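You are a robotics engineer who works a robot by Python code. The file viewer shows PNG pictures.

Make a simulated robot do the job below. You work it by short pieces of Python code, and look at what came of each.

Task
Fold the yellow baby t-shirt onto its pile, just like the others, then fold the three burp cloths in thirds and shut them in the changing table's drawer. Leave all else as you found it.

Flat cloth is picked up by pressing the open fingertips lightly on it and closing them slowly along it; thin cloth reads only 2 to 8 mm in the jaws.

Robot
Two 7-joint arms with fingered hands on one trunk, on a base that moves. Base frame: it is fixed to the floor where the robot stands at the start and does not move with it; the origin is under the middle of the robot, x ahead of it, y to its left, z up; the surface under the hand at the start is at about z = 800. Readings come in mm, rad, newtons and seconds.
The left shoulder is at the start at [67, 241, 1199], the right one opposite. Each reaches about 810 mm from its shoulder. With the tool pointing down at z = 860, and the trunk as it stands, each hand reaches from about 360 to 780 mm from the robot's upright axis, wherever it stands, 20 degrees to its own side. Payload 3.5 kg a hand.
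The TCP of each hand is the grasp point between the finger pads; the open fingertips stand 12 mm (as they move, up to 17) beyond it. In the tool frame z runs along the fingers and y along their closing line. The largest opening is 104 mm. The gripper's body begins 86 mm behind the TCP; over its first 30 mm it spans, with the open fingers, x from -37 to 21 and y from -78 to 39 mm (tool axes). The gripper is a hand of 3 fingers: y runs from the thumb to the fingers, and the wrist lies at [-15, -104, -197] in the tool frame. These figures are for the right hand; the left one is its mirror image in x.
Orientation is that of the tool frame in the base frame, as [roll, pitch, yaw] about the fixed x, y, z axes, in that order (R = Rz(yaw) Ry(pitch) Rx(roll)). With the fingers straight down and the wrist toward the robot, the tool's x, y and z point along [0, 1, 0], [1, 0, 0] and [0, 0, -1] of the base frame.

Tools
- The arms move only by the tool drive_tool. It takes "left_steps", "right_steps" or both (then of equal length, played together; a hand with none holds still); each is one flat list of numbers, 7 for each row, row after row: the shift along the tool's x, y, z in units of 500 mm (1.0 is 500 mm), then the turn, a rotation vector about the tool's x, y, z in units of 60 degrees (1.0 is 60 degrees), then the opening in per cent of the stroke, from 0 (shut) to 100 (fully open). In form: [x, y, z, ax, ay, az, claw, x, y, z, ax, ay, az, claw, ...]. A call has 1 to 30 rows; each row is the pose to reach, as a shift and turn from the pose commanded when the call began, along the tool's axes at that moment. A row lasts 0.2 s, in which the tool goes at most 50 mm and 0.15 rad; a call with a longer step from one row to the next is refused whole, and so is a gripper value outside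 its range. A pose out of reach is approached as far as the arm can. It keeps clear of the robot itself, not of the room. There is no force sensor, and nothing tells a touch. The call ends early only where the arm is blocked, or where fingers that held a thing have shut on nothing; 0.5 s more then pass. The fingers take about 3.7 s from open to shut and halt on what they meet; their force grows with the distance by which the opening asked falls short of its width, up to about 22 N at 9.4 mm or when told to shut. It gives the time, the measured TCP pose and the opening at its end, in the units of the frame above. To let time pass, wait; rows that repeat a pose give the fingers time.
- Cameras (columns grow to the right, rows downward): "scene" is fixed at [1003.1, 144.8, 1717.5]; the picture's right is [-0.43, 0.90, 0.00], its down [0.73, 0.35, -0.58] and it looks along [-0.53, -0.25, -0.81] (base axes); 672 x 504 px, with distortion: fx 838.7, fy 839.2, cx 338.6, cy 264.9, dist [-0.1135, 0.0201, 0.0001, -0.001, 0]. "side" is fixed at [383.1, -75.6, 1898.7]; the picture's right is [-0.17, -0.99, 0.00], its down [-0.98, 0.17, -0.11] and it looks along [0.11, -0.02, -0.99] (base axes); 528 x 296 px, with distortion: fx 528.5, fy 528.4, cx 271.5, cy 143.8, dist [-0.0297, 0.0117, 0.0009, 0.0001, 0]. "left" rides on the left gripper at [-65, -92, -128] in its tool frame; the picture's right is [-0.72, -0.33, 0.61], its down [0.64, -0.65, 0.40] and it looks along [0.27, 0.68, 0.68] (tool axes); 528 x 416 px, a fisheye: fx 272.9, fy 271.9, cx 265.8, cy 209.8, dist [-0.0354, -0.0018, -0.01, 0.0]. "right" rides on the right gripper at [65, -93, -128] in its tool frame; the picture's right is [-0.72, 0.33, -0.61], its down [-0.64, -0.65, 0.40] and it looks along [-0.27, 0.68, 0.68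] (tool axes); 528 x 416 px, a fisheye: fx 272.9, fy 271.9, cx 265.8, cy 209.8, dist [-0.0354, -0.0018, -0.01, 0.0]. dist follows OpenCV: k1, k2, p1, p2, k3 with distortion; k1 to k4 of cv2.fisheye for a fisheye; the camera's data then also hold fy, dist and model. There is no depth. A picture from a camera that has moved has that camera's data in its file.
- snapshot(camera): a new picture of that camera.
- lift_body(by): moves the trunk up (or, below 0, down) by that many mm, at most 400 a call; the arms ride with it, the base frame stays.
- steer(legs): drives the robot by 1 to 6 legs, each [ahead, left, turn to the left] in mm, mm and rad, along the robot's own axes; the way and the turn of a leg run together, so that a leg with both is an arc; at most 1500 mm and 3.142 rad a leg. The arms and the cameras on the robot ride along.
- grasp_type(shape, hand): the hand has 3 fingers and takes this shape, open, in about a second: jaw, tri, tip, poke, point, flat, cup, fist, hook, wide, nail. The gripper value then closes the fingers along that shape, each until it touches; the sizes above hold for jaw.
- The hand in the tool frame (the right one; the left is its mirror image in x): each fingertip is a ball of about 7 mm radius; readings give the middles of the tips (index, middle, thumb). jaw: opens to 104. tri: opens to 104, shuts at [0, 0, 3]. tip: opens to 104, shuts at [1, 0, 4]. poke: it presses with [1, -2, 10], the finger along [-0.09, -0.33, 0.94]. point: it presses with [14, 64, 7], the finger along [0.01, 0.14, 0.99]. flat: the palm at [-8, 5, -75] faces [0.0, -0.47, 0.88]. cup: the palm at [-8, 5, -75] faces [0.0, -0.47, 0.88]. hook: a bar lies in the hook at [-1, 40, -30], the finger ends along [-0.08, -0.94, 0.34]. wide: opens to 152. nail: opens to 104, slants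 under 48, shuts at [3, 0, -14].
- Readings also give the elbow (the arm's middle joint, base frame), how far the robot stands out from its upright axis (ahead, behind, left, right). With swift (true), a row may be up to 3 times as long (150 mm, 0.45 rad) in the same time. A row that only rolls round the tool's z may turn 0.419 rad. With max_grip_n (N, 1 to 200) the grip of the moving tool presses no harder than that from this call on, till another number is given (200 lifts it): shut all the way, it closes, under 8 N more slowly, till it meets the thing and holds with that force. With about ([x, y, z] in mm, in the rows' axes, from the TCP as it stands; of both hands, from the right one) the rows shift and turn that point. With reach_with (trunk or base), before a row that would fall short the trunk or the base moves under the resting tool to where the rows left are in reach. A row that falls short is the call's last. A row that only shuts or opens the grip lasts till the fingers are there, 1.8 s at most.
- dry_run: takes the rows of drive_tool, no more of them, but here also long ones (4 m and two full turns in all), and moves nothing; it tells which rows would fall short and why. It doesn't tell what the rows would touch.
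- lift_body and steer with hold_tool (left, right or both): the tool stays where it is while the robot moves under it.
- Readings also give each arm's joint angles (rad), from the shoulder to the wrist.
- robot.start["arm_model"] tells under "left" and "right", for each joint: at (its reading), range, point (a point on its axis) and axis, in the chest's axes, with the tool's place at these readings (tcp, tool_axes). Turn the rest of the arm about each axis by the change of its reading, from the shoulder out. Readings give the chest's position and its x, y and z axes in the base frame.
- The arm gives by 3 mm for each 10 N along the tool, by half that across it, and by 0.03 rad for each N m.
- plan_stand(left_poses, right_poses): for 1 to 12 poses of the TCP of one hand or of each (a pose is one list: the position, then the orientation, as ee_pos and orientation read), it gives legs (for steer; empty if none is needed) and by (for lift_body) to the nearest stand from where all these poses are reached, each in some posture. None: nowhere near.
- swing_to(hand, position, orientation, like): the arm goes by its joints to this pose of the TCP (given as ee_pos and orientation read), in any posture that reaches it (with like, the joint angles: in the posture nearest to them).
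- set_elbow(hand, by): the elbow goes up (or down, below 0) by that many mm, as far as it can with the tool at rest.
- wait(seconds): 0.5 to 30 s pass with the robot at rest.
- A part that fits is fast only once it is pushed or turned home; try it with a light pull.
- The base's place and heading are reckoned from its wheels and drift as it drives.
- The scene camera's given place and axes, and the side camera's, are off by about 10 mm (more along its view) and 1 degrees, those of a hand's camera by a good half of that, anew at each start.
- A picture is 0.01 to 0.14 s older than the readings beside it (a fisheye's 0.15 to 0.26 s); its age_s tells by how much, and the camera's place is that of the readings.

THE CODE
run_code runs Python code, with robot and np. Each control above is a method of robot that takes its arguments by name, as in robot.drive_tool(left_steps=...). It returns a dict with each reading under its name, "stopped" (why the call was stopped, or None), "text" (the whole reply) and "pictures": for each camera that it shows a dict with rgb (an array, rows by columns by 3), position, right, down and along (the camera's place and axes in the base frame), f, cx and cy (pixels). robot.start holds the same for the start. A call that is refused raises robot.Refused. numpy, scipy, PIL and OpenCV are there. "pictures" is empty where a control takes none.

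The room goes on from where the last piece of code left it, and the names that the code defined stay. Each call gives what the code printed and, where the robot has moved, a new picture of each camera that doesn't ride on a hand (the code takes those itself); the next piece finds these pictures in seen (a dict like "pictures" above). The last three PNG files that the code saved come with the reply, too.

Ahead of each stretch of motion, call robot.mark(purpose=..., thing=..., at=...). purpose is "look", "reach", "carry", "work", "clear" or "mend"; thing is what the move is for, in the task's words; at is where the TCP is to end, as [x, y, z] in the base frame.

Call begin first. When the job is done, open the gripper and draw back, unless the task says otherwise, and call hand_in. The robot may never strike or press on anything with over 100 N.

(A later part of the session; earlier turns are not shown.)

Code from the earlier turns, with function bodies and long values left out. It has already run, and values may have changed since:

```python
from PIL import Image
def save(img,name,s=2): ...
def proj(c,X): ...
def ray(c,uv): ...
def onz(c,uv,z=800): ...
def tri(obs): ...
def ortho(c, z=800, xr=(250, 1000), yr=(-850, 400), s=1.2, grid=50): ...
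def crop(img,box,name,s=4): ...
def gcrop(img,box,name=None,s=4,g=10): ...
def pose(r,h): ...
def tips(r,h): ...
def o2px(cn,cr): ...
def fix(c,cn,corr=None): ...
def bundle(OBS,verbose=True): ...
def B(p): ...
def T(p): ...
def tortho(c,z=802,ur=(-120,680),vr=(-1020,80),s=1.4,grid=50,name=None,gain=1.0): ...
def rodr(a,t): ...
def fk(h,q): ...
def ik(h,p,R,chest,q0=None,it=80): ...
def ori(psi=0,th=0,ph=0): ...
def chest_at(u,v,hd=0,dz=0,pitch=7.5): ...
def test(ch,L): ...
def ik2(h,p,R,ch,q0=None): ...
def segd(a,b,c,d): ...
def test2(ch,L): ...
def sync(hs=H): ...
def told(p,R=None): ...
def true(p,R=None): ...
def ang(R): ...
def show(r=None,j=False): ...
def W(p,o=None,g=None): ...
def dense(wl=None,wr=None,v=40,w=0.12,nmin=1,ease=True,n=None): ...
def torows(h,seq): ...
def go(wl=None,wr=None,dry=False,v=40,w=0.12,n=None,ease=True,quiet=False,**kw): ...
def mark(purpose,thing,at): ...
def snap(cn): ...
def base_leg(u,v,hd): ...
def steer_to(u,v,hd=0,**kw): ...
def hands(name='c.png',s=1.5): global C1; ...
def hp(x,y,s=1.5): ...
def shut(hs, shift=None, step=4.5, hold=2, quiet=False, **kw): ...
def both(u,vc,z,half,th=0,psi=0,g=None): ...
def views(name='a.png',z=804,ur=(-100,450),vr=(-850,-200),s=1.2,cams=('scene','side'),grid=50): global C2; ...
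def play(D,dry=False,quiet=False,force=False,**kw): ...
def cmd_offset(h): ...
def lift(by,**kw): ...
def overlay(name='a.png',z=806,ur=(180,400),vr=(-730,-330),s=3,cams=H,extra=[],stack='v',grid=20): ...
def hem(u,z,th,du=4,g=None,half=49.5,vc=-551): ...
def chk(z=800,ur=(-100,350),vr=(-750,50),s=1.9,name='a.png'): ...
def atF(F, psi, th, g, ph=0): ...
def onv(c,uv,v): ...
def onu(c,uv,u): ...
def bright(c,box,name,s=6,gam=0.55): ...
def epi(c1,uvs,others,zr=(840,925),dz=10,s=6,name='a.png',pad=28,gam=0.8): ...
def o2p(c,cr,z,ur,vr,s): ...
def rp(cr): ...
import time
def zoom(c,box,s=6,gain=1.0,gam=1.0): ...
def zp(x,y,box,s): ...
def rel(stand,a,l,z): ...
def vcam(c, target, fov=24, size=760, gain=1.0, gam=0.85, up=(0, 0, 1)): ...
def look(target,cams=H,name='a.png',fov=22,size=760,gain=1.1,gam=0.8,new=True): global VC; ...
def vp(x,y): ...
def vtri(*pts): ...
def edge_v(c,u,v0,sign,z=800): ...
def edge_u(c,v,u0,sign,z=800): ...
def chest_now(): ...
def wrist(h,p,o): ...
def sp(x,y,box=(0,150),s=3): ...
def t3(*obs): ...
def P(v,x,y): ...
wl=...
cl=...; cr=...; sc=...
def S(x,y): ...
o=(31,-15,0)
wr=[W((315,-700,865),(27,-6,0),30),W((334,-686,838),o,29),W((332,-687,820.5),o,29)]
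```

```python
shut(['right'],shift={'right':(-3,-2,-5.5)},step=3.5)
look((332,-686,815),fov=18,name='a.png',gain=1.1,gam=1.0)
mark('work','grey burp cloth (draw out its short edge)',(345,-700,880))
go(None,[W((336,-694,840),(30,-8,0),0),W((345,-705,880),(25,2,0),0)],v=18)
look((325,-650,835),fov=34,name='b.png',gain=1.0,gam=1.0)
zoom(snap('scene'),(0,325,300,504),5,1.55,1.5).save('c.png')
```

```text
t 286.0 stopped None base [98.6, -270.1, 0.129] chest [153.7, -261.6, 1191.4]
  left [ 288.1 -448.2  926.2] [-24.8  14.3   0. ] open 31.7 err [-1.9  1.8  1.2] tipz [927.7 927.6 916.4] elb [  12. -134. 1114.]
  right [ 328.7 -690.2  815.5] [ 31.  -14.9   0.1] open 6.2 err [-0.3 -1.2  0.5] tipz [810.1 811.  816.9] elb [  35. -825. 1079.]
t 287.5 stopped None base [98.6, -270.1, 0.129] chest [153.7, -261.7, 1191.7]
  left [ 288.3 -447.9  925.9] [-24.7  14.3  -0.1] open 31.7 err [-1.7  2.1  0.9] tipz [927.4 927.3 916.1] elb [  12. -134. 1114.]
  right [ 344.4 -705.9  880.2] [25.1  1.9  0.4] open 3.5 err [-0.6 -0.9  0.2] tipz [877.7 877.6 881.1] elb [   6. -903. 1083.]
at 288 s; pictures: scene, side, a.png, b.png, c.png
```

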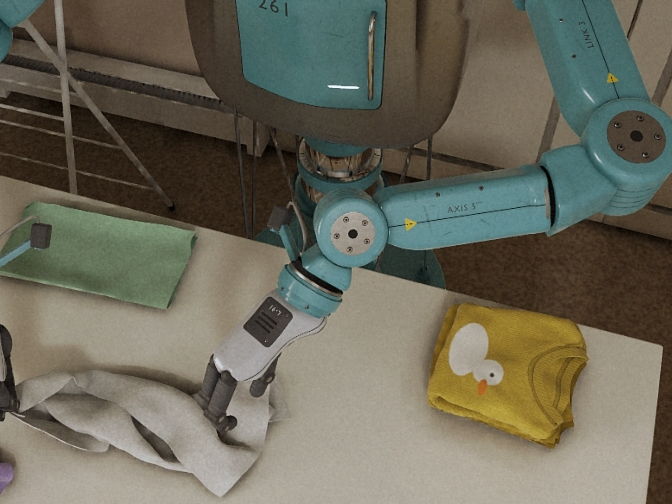

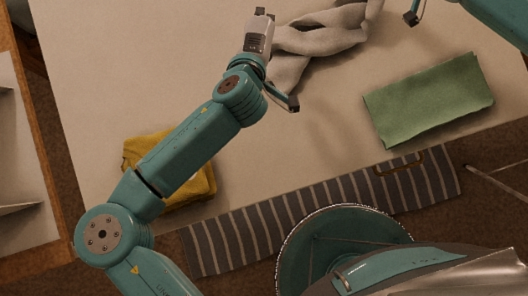

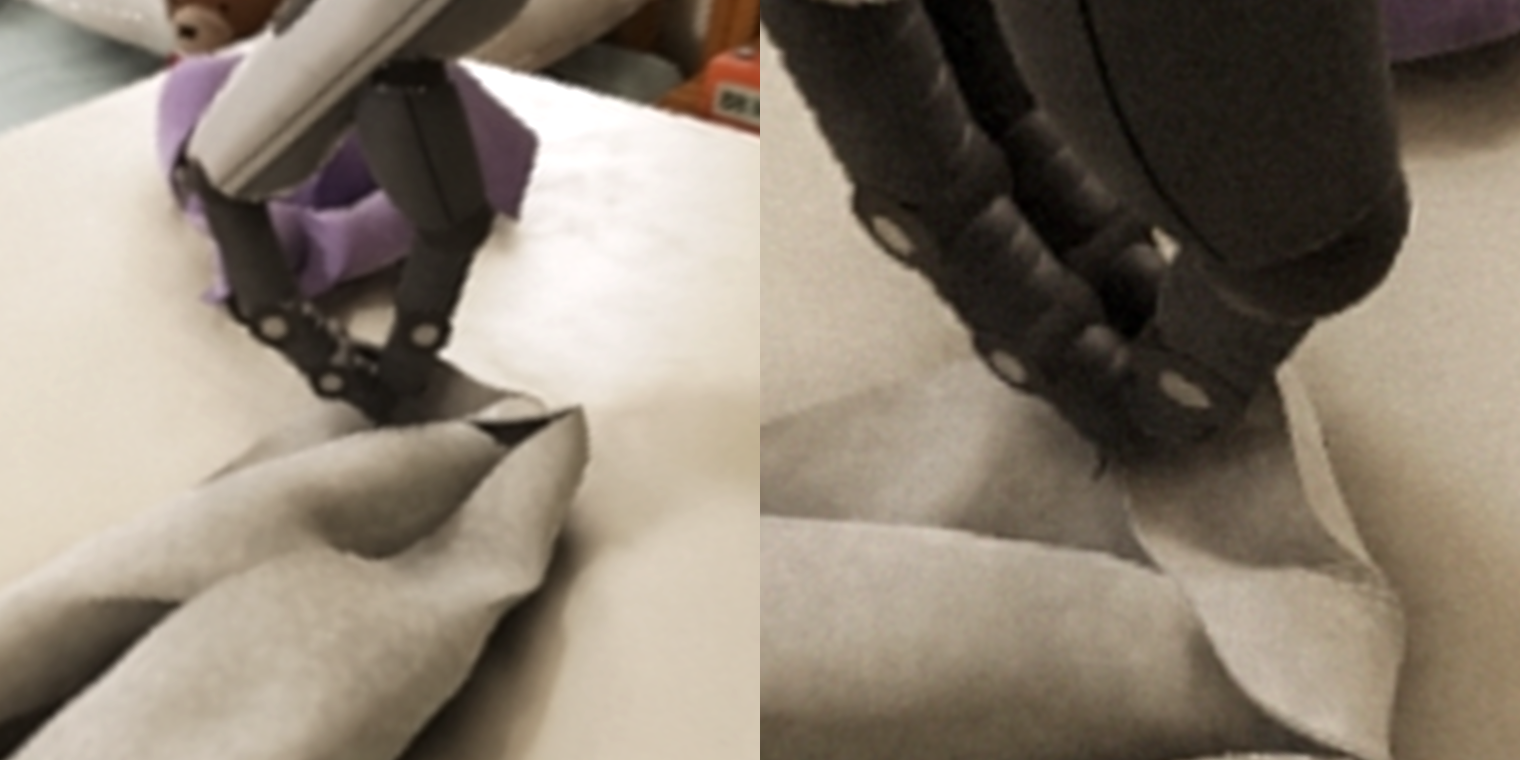

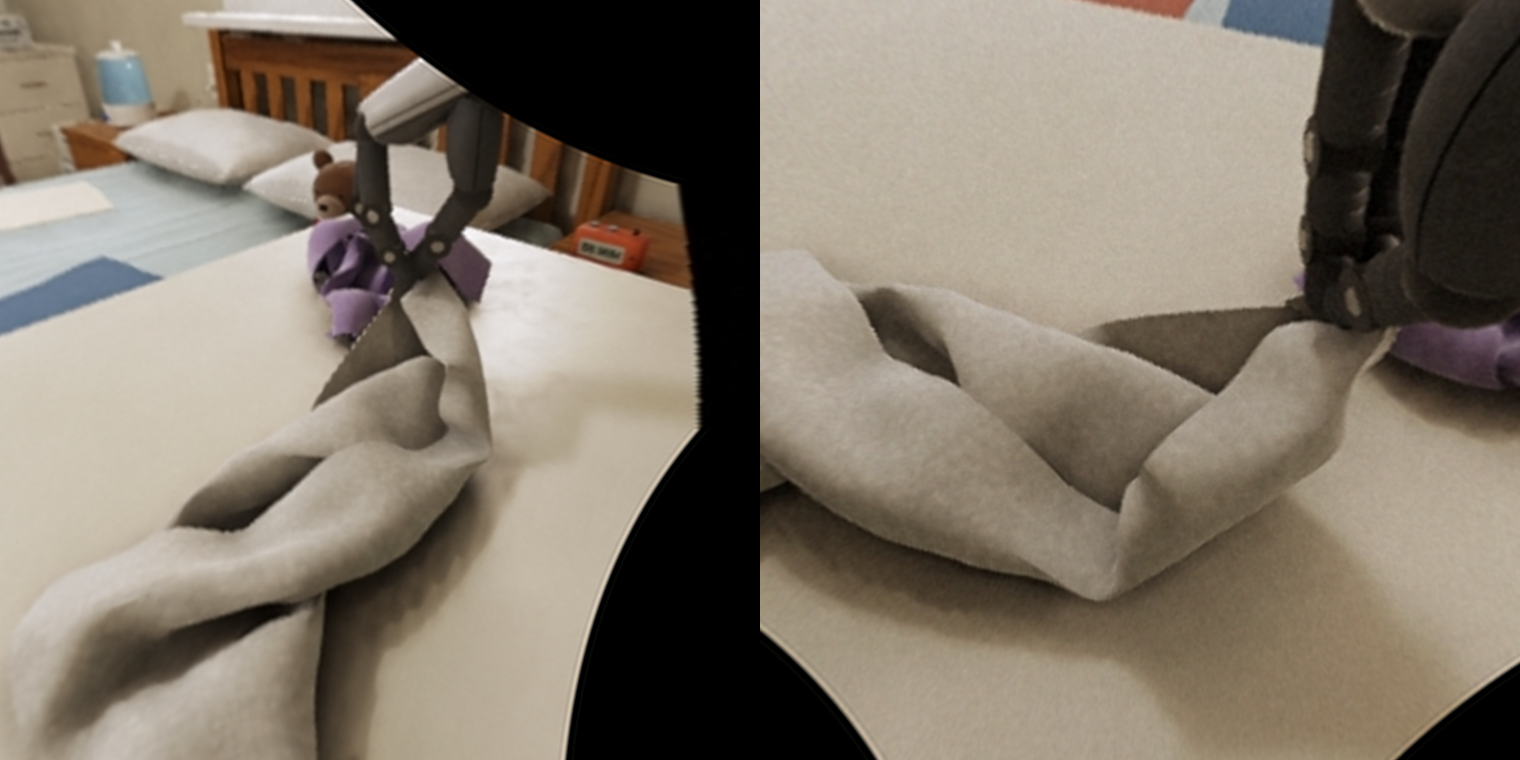

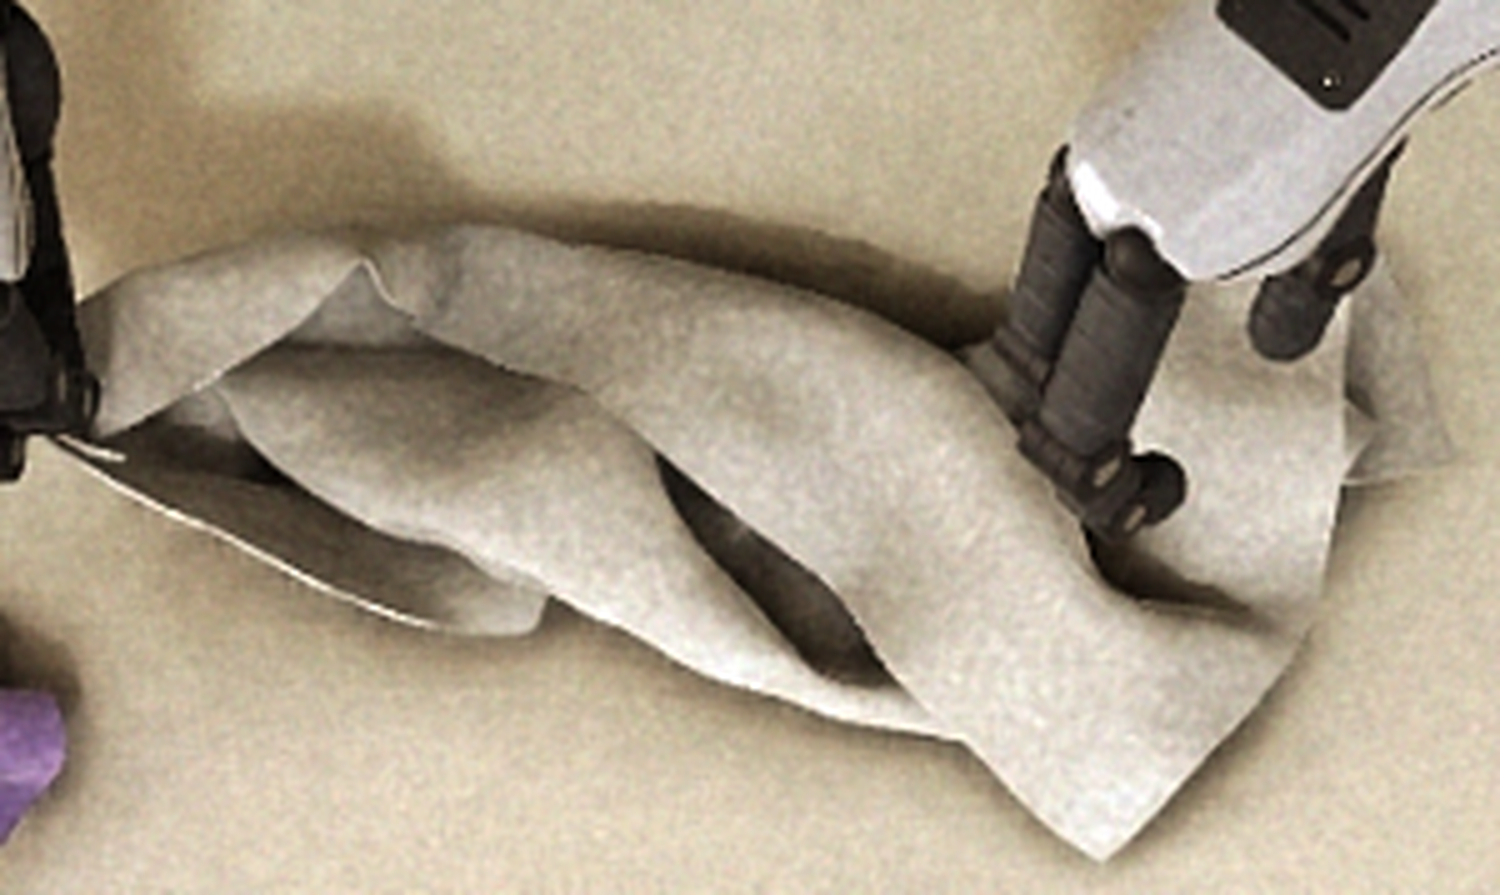

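```python
cl=snap('left'); cr=snap('right'); sc=snap('scene'); sd=snap('side')
print('Z',T(onz(*S(1105,862),802)),'W',T(onz(*S(1452,460),802)))
views('a.png',z=803,ur=(140,400),vr=(-600,-360),s=3,cams=('scene','side','left','right'),grid=20)
hands()
```

```text
Z [[ 351.91854986 -460.88485223  802.        ]] W [[ 234.51830346 -419.48296402  802.        ]]
at 288 s; pictures: a.png, c.png
```

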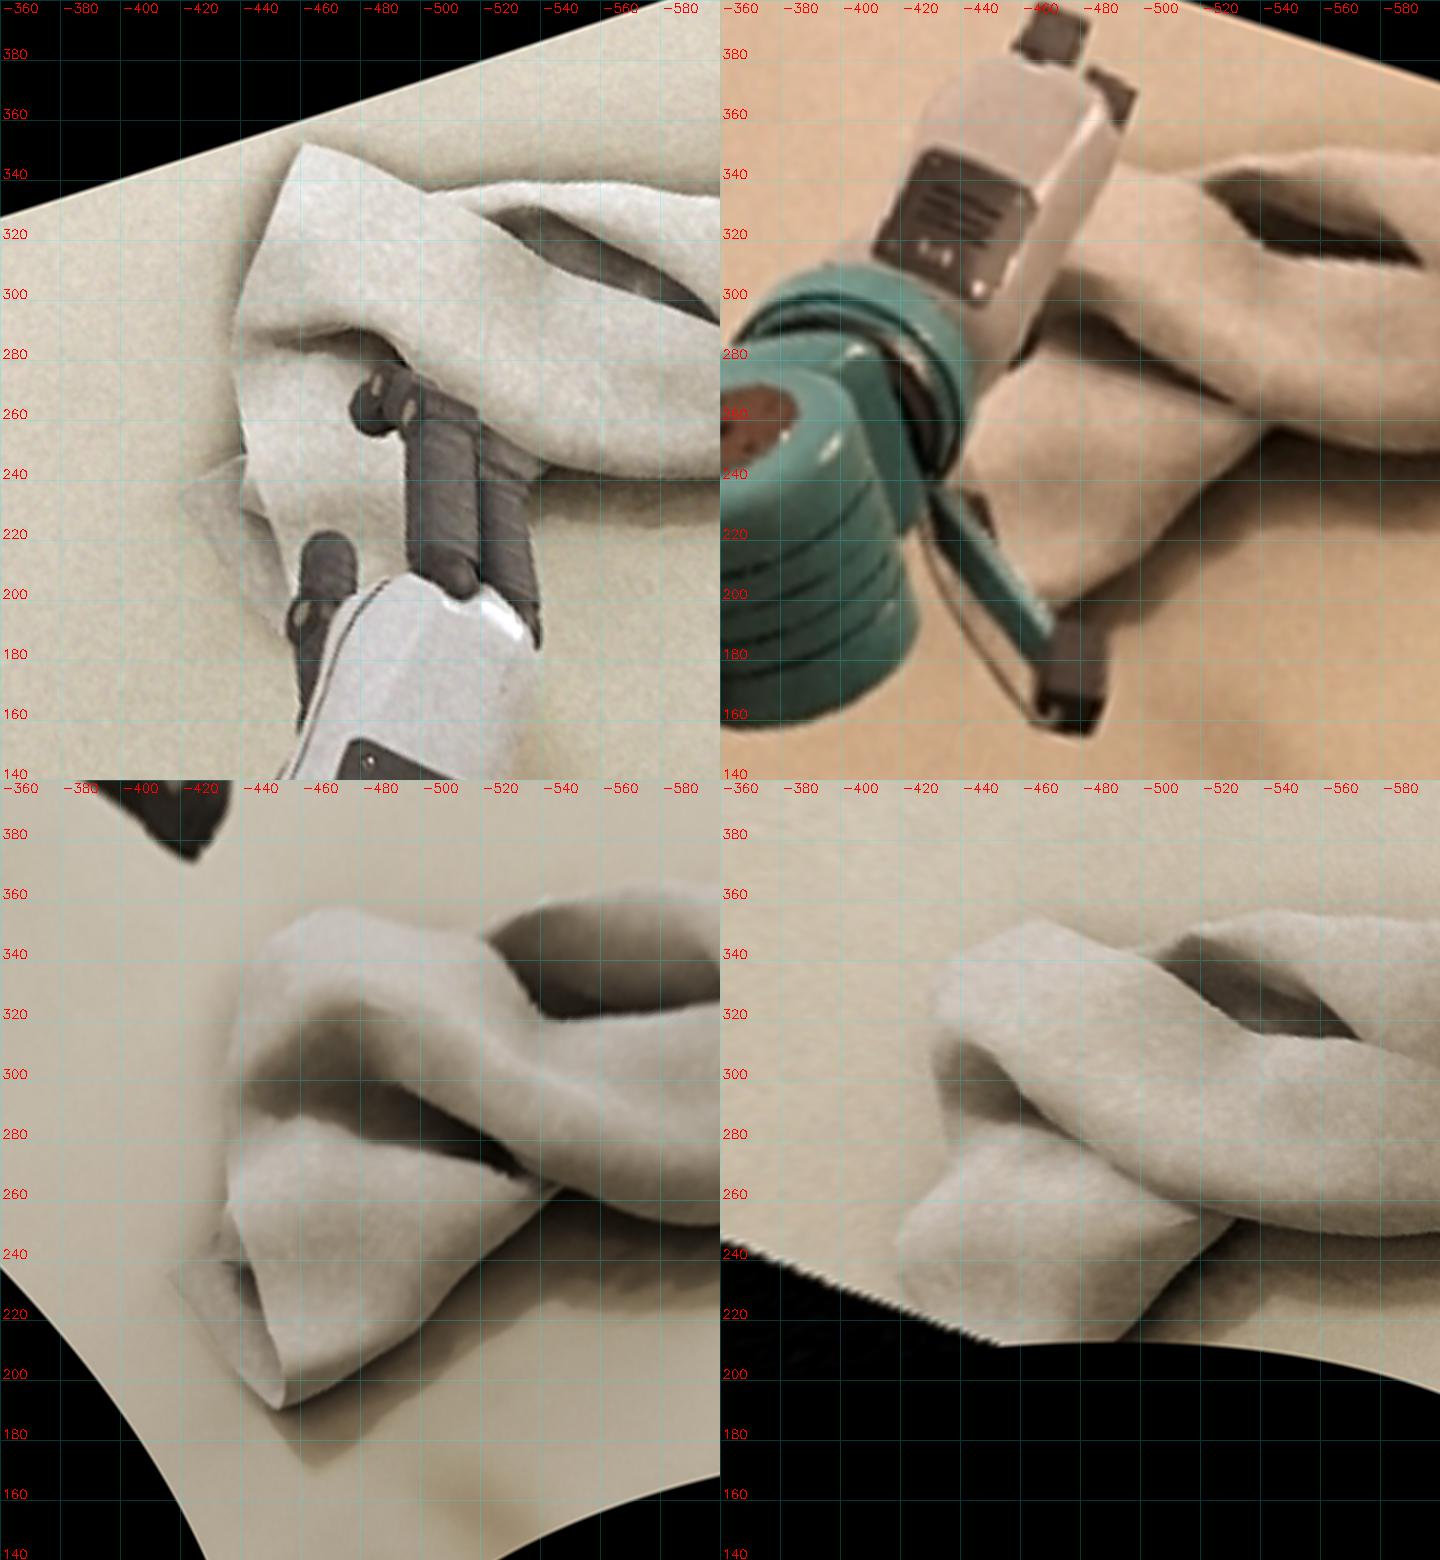

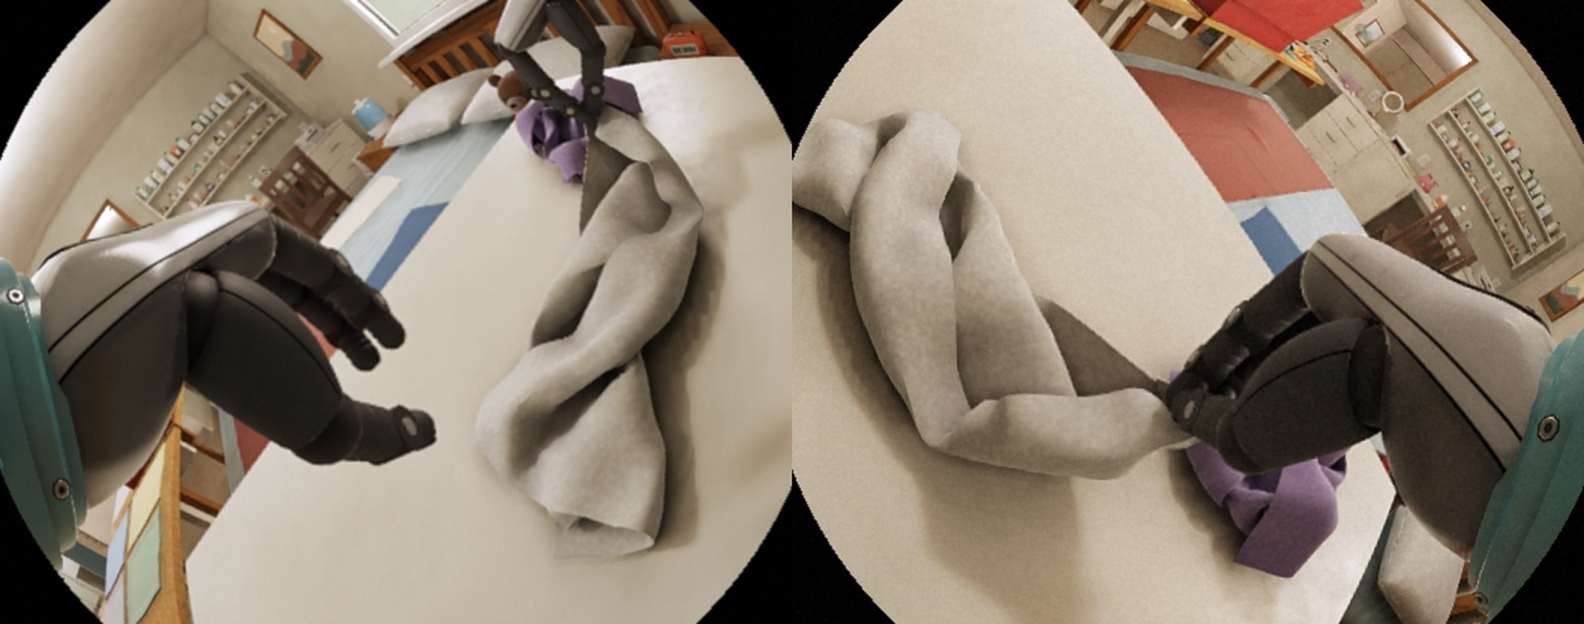

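```python
mark('work','grey burp cloth (draw out its short edge)',(365,-650,1000))
wl=[W((290,-425,922),(-30,14,0),34),W((295,-400,915),(-38,14,0),34)]
wr=[W((360,-685,940),(22,12,0),0),W((368,-650,1000),(20,22,0),0)]
go(wl,wr,v=25)
look((345,-590,870),fov=38,name='b.png',gain=1.0,gam=1.0)
zoom(snap('scene'),(0,325,300,504),5,1.55,1.5).save('c.png')
```

```text
t 289.7 stopped None base [98.6, -270.1, 0.129] chest [153.8, -261.6, 1191.2]
  left [ 293.6 -397.7  916. ] [-37.8  14.3   0. ] open 31.7 err [-1.4  2.3  1. ] tipz [917.5 917.4 906.2] elb [  -7.  -97. 1134.]
  right [ 367.8 -651.  1000.6] [20.  22.3  0.1] open 3.5 err [-0.2 -1.   0.6] tipz [1000.6 1001.  1001.8] elb [   7. -909. 1093.]
at 290 s; pictures: scene, side, b.png, c.png
```

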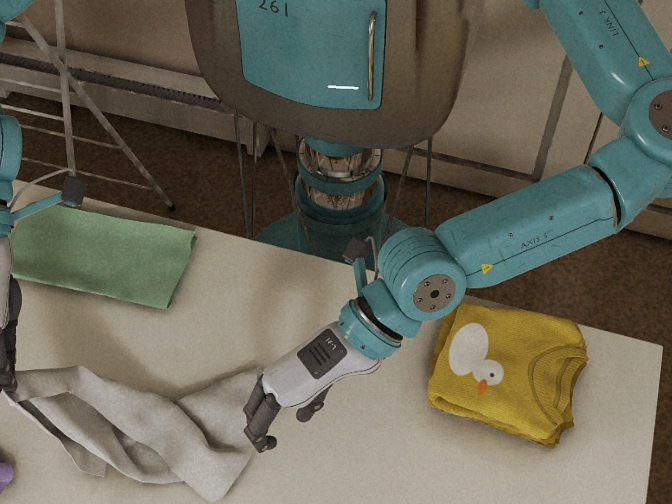

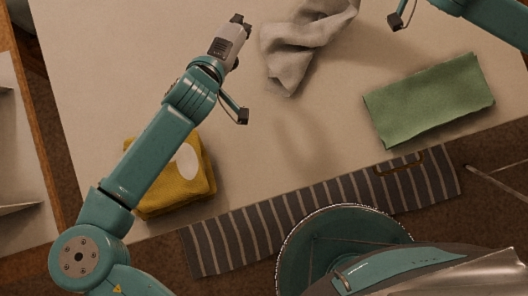

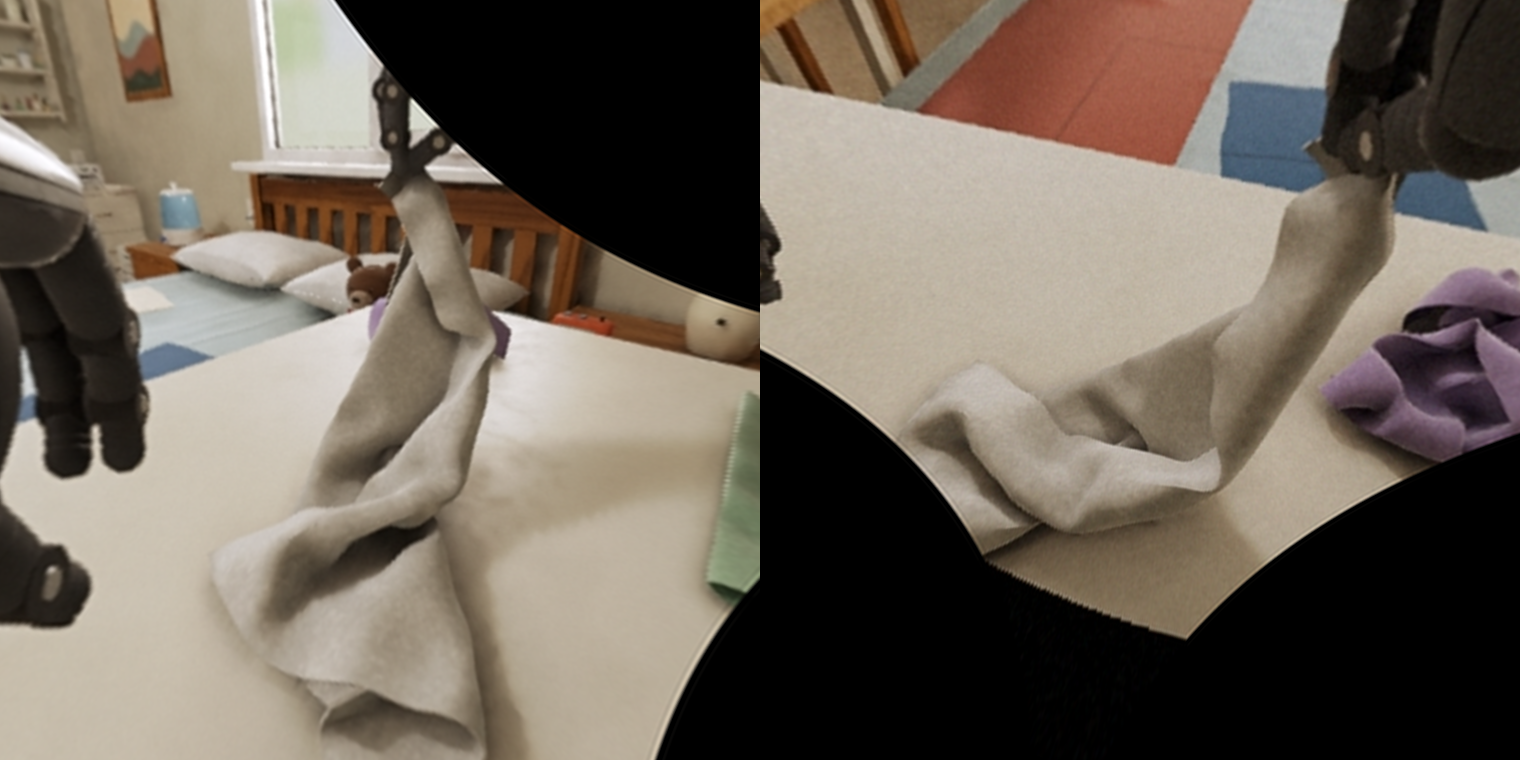

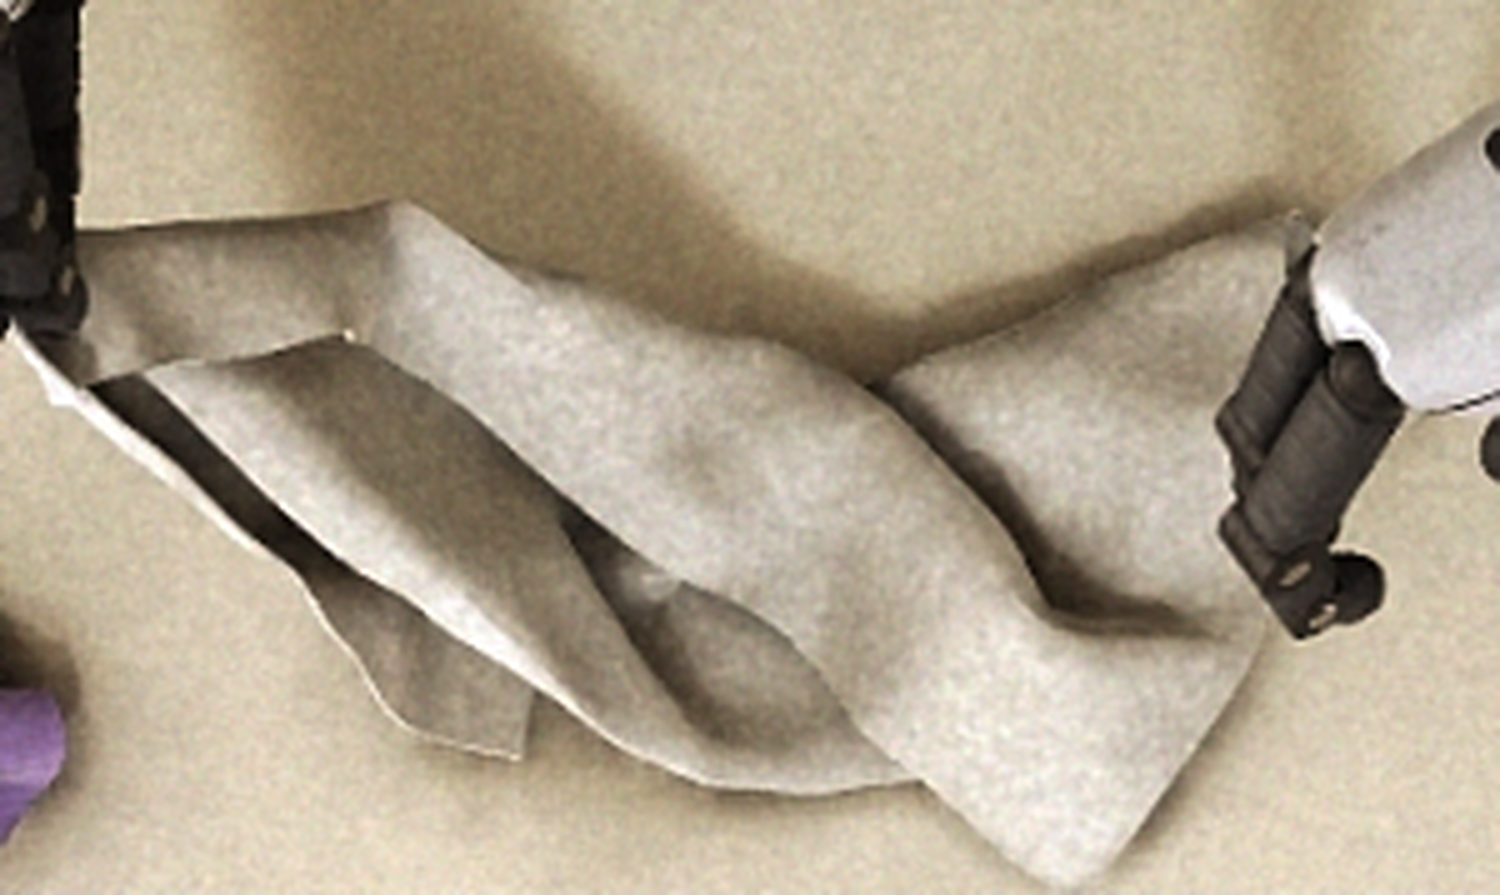

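```python
print(wrist('left',(285,-385,1020),(0,0,-65)),wrist('left',(285,-385,1020),(0,0,65)))
ph=-65 if wrist('left',(285,-385,1020),(0,0,-65))[1]>-300 else 65
wl=[W((285,-370,945),(-28,10,ph*0.3),38),W((275,-365,990),(-16,5,ph*0.7),44),W((270,-380,1020),(-8,0,ph),48)]
wr=[W((345,-610,1100),(28,28,0),0),W((310,-565,1200),(48,33,0),0),W((285,-545,1240),(72,35,0),0)]
if go(wl,wr,dry=True,v=[32,28,16],w=0.1):
    mark('work','grey burp cloth (offer its next corner to the left hand)',(285,-545,1240))
    go(wl,wr,v=[32,28,16],w=0.1)
    time.sleep(3)
    cl=snap('left'); cr=snap('right'); sc=snap('scene'); sd=snap('side')
    ia,va=vcam(cl,(290,-545,1030),42,760,1.05,0.95); ib,vb=vcam(cr,(285,-540,1120),42,760,1.05,0.95)
    Image.fromarray(np.hstack([ia,ib])).save('a.png')
    zoom(sc,(0,150,330,504),3,1.5,1.4).save('b.png')
```

```text
[ 181. -200. 1090.] [ 181. -557. 1117.]
14 rows: every row is in reach
t 293.3 stopped None base [98.6, -270.1, 0.129] chest [153.9, -261.6, 1191.0]
  left [ 268.3 -377.9 1020.8] [ -7.8   0.2 -65.2] open 46.0 err [-1.7  2.1  0.8] tipz [1025.5 1009.  1018.8] elb [ -59.  -53. 1112.]
  right [ 284.3 -546.2 1240.4] [71.7 35.4  0.3] open 3.5 err [-0.7 -1.2  0.4] tipz [1242.1 1242.6 1242. ] elb [  45. -864. 1179.]
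at 296 s; pictures: scene, side, a.png, b.png
```

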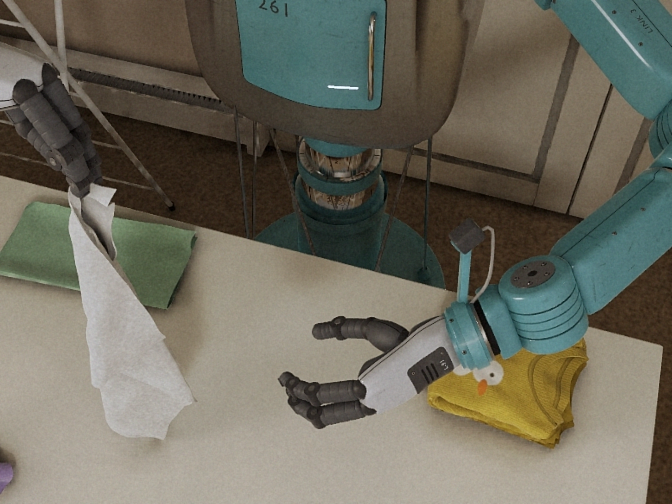

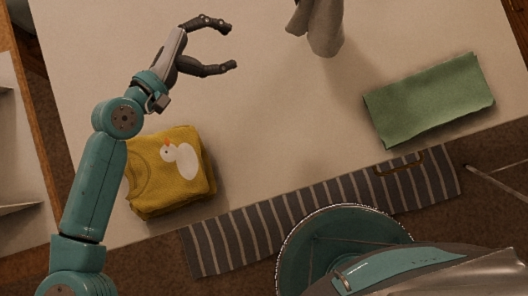

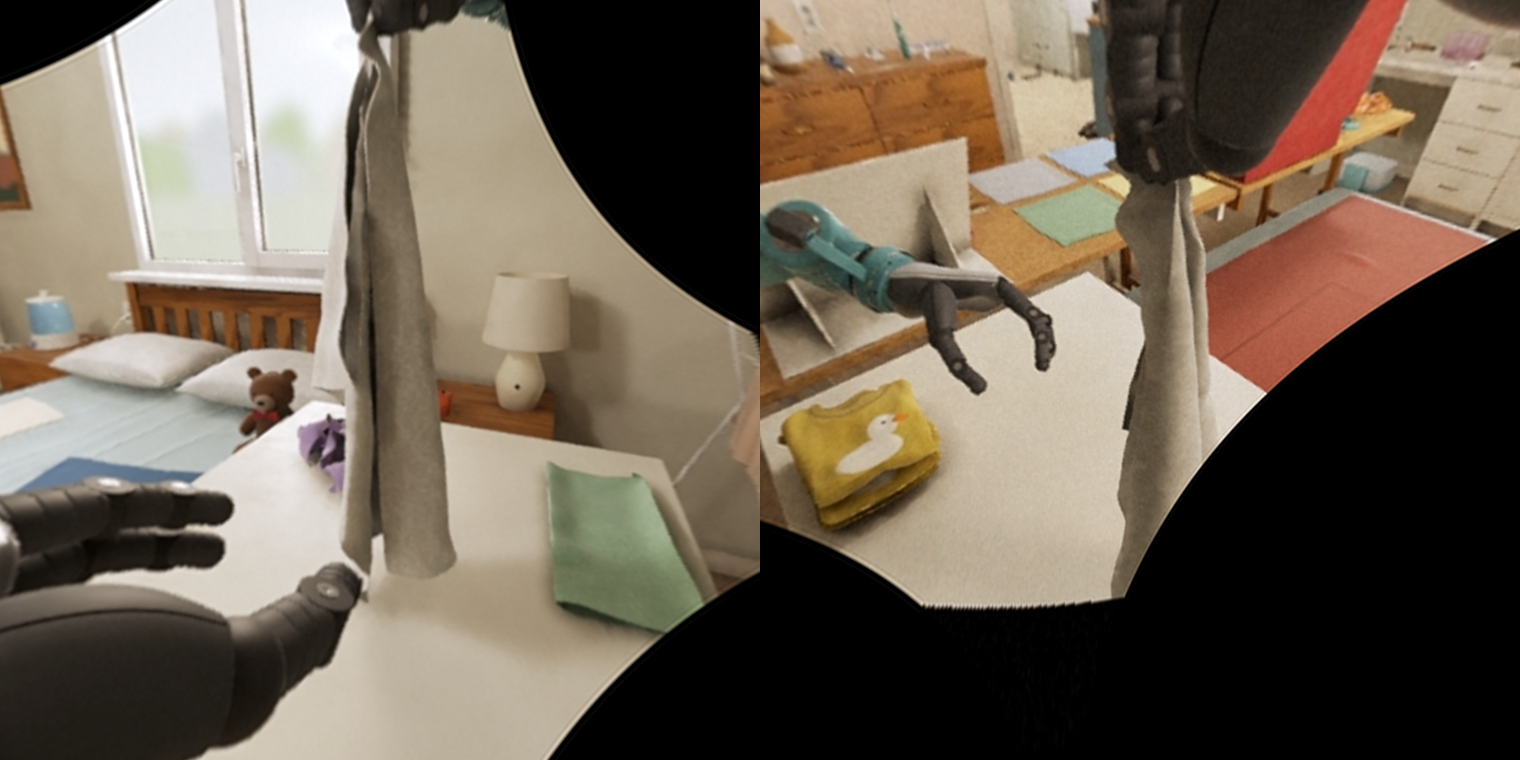

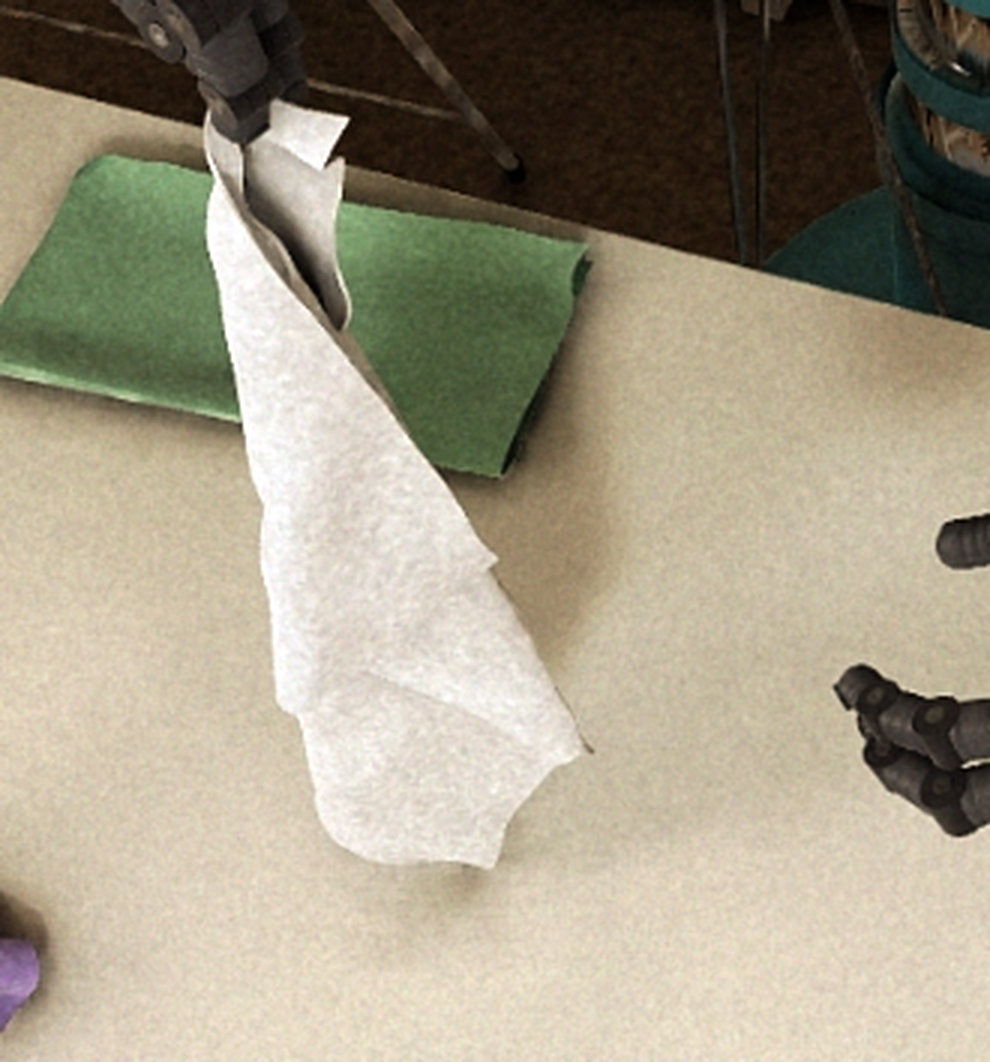

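```python
cl=snap('left'); cr=snap('right'); sc=snap('scene'); sd=snap('side')
ia,va=vcam(cl,(300,-510,1040),18,760,1.15,0.9); ib,vb=vcam(cr,(290,-520,1050),16,760,1.15,0.9)
Image.fromarray(np.hstack([ia,ib])).save('a.png')
im=Image.new('RGB',(1560,900)); im.paste(zoom(sc,(95,280,205,410),7,1.55,2.2),(0,0)); im.paste(zoom(sd,(270,0,360,70),8,1.5,0.9),(790,0)); im.save('b.png')
```

```text
at 299 s; pictures: a.png, b.png
```

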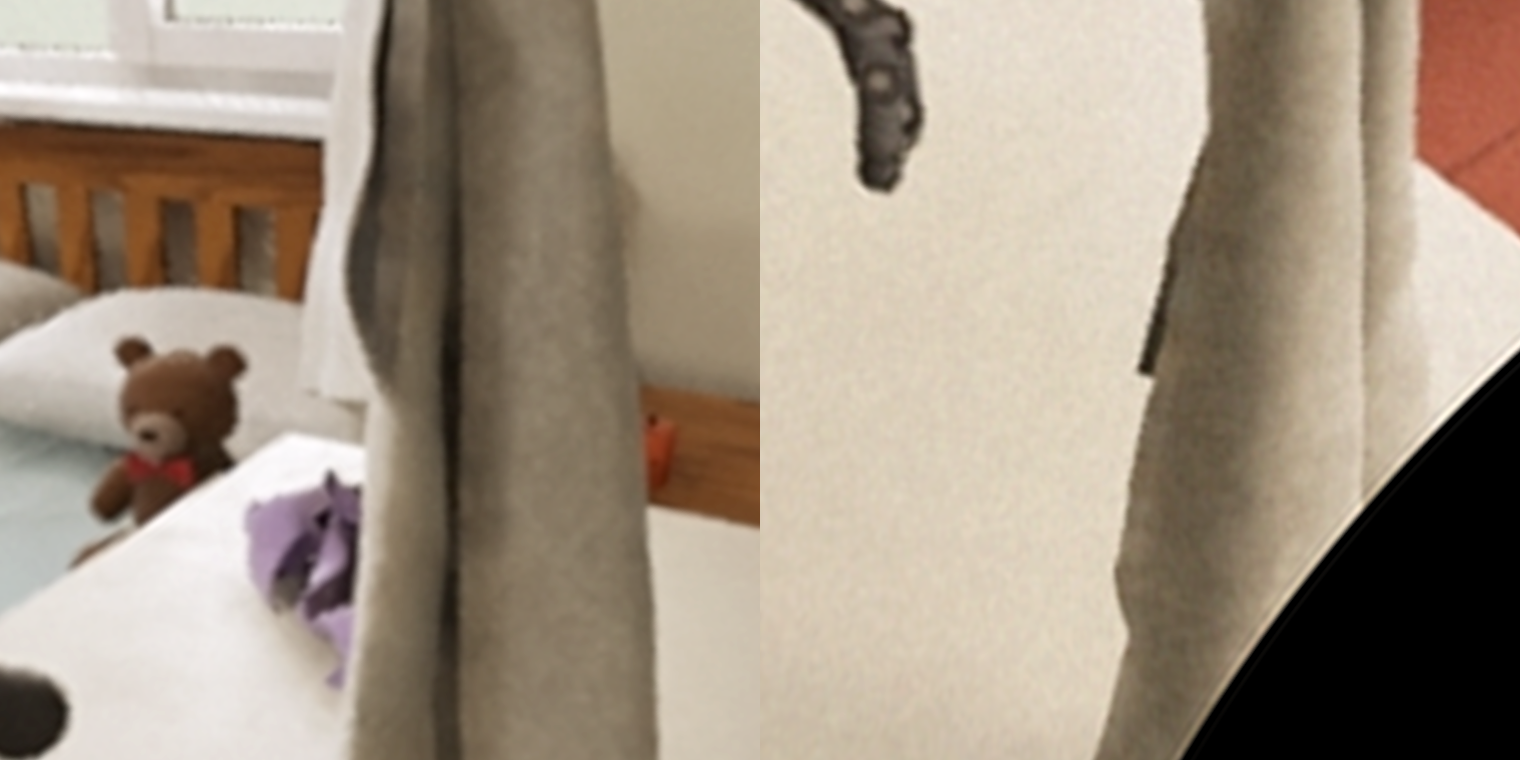

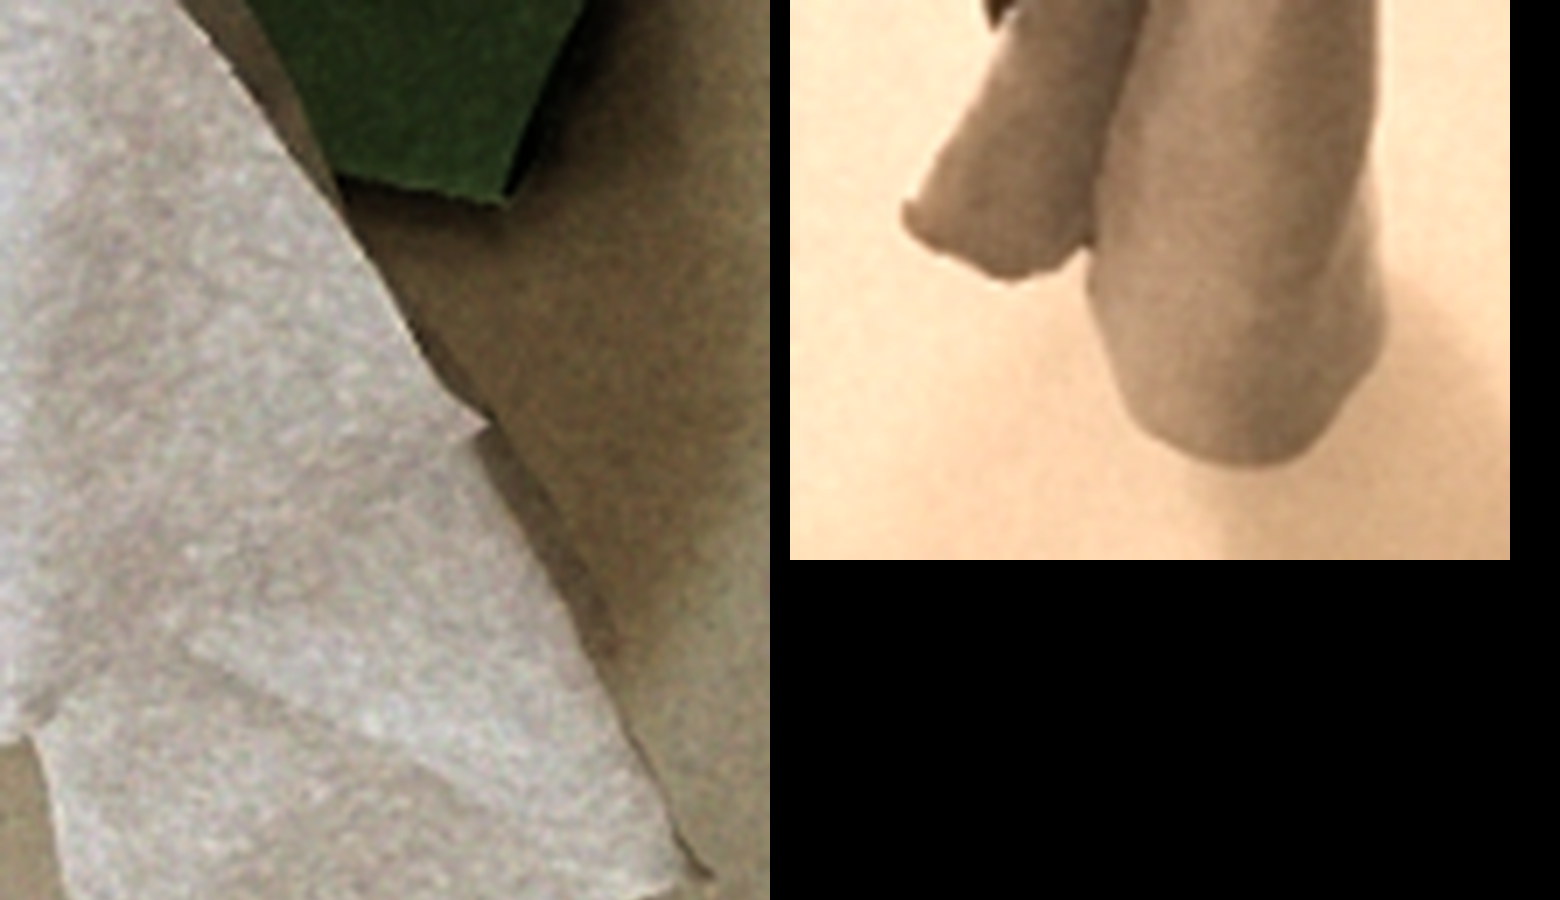

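```python
print('Y',t3((sc,zp(490,425,(95,280),7)),P(vb,1141-760,373),P(va,385,390)))
wl=[W((275,-385,995),(-8,0,-65),44),W((325,-400,945),(-8,0,-65),38)]
wr=[W((290,-545,1205),(72,35,0),0),W((365,-545,1150),(66,35,0),0)]
if go(wl,wr,dry=True,v=[18,20]):
    mark('work','grey burp cloth (lean it so the corner hangs free)',(365,-545,1150))
    go(wl,wr,v=[18,20])
    time.sleep(2)
    cl=snap('left'); cr=snap('right'); sc=snap('scene'); sd=snap('side')
    ia,va=vcam(cl,(360,-510,950),30,760,1.1,0.9); ib,vb=vcam(cr,(350,-510,990),28,760,1.1,0.9)
    Image.fromarray(np.hstack([ia,ib])).save('a.png')
    zoom(sc,(0,250,330,504),4,1.55,1.8).save('b.png')
```

```text
Y (array([ 298.4, -510.3, 1037. ]), [[-0.2, -0.3], [0.6, -0.2], [-0.1, 0.7]])
8 rows: every row is in reach
t 301.9 stopped None base [98.6, -270.1, 0.129] chest [153.5, -261.6, 1192.1]
  left [ 323.3 -396.8  945.6] [ -7.8   0.2 -65.2] open 38.2 err [-1.7  3.2  0.6] tipz [949.8 934.4 944.2] elb [ -18. -118. 1067.]
  right [ 364.2 -546.4 1149.8] [65.9 35.1  0.4] open 3.5 err [-0.8 -1.4 -0.2] tipz [1151.5 1152.  1151.4] elb [  53. -827. 1153.]
at 304 s; pictures: scene, side, a.png, b.png
```

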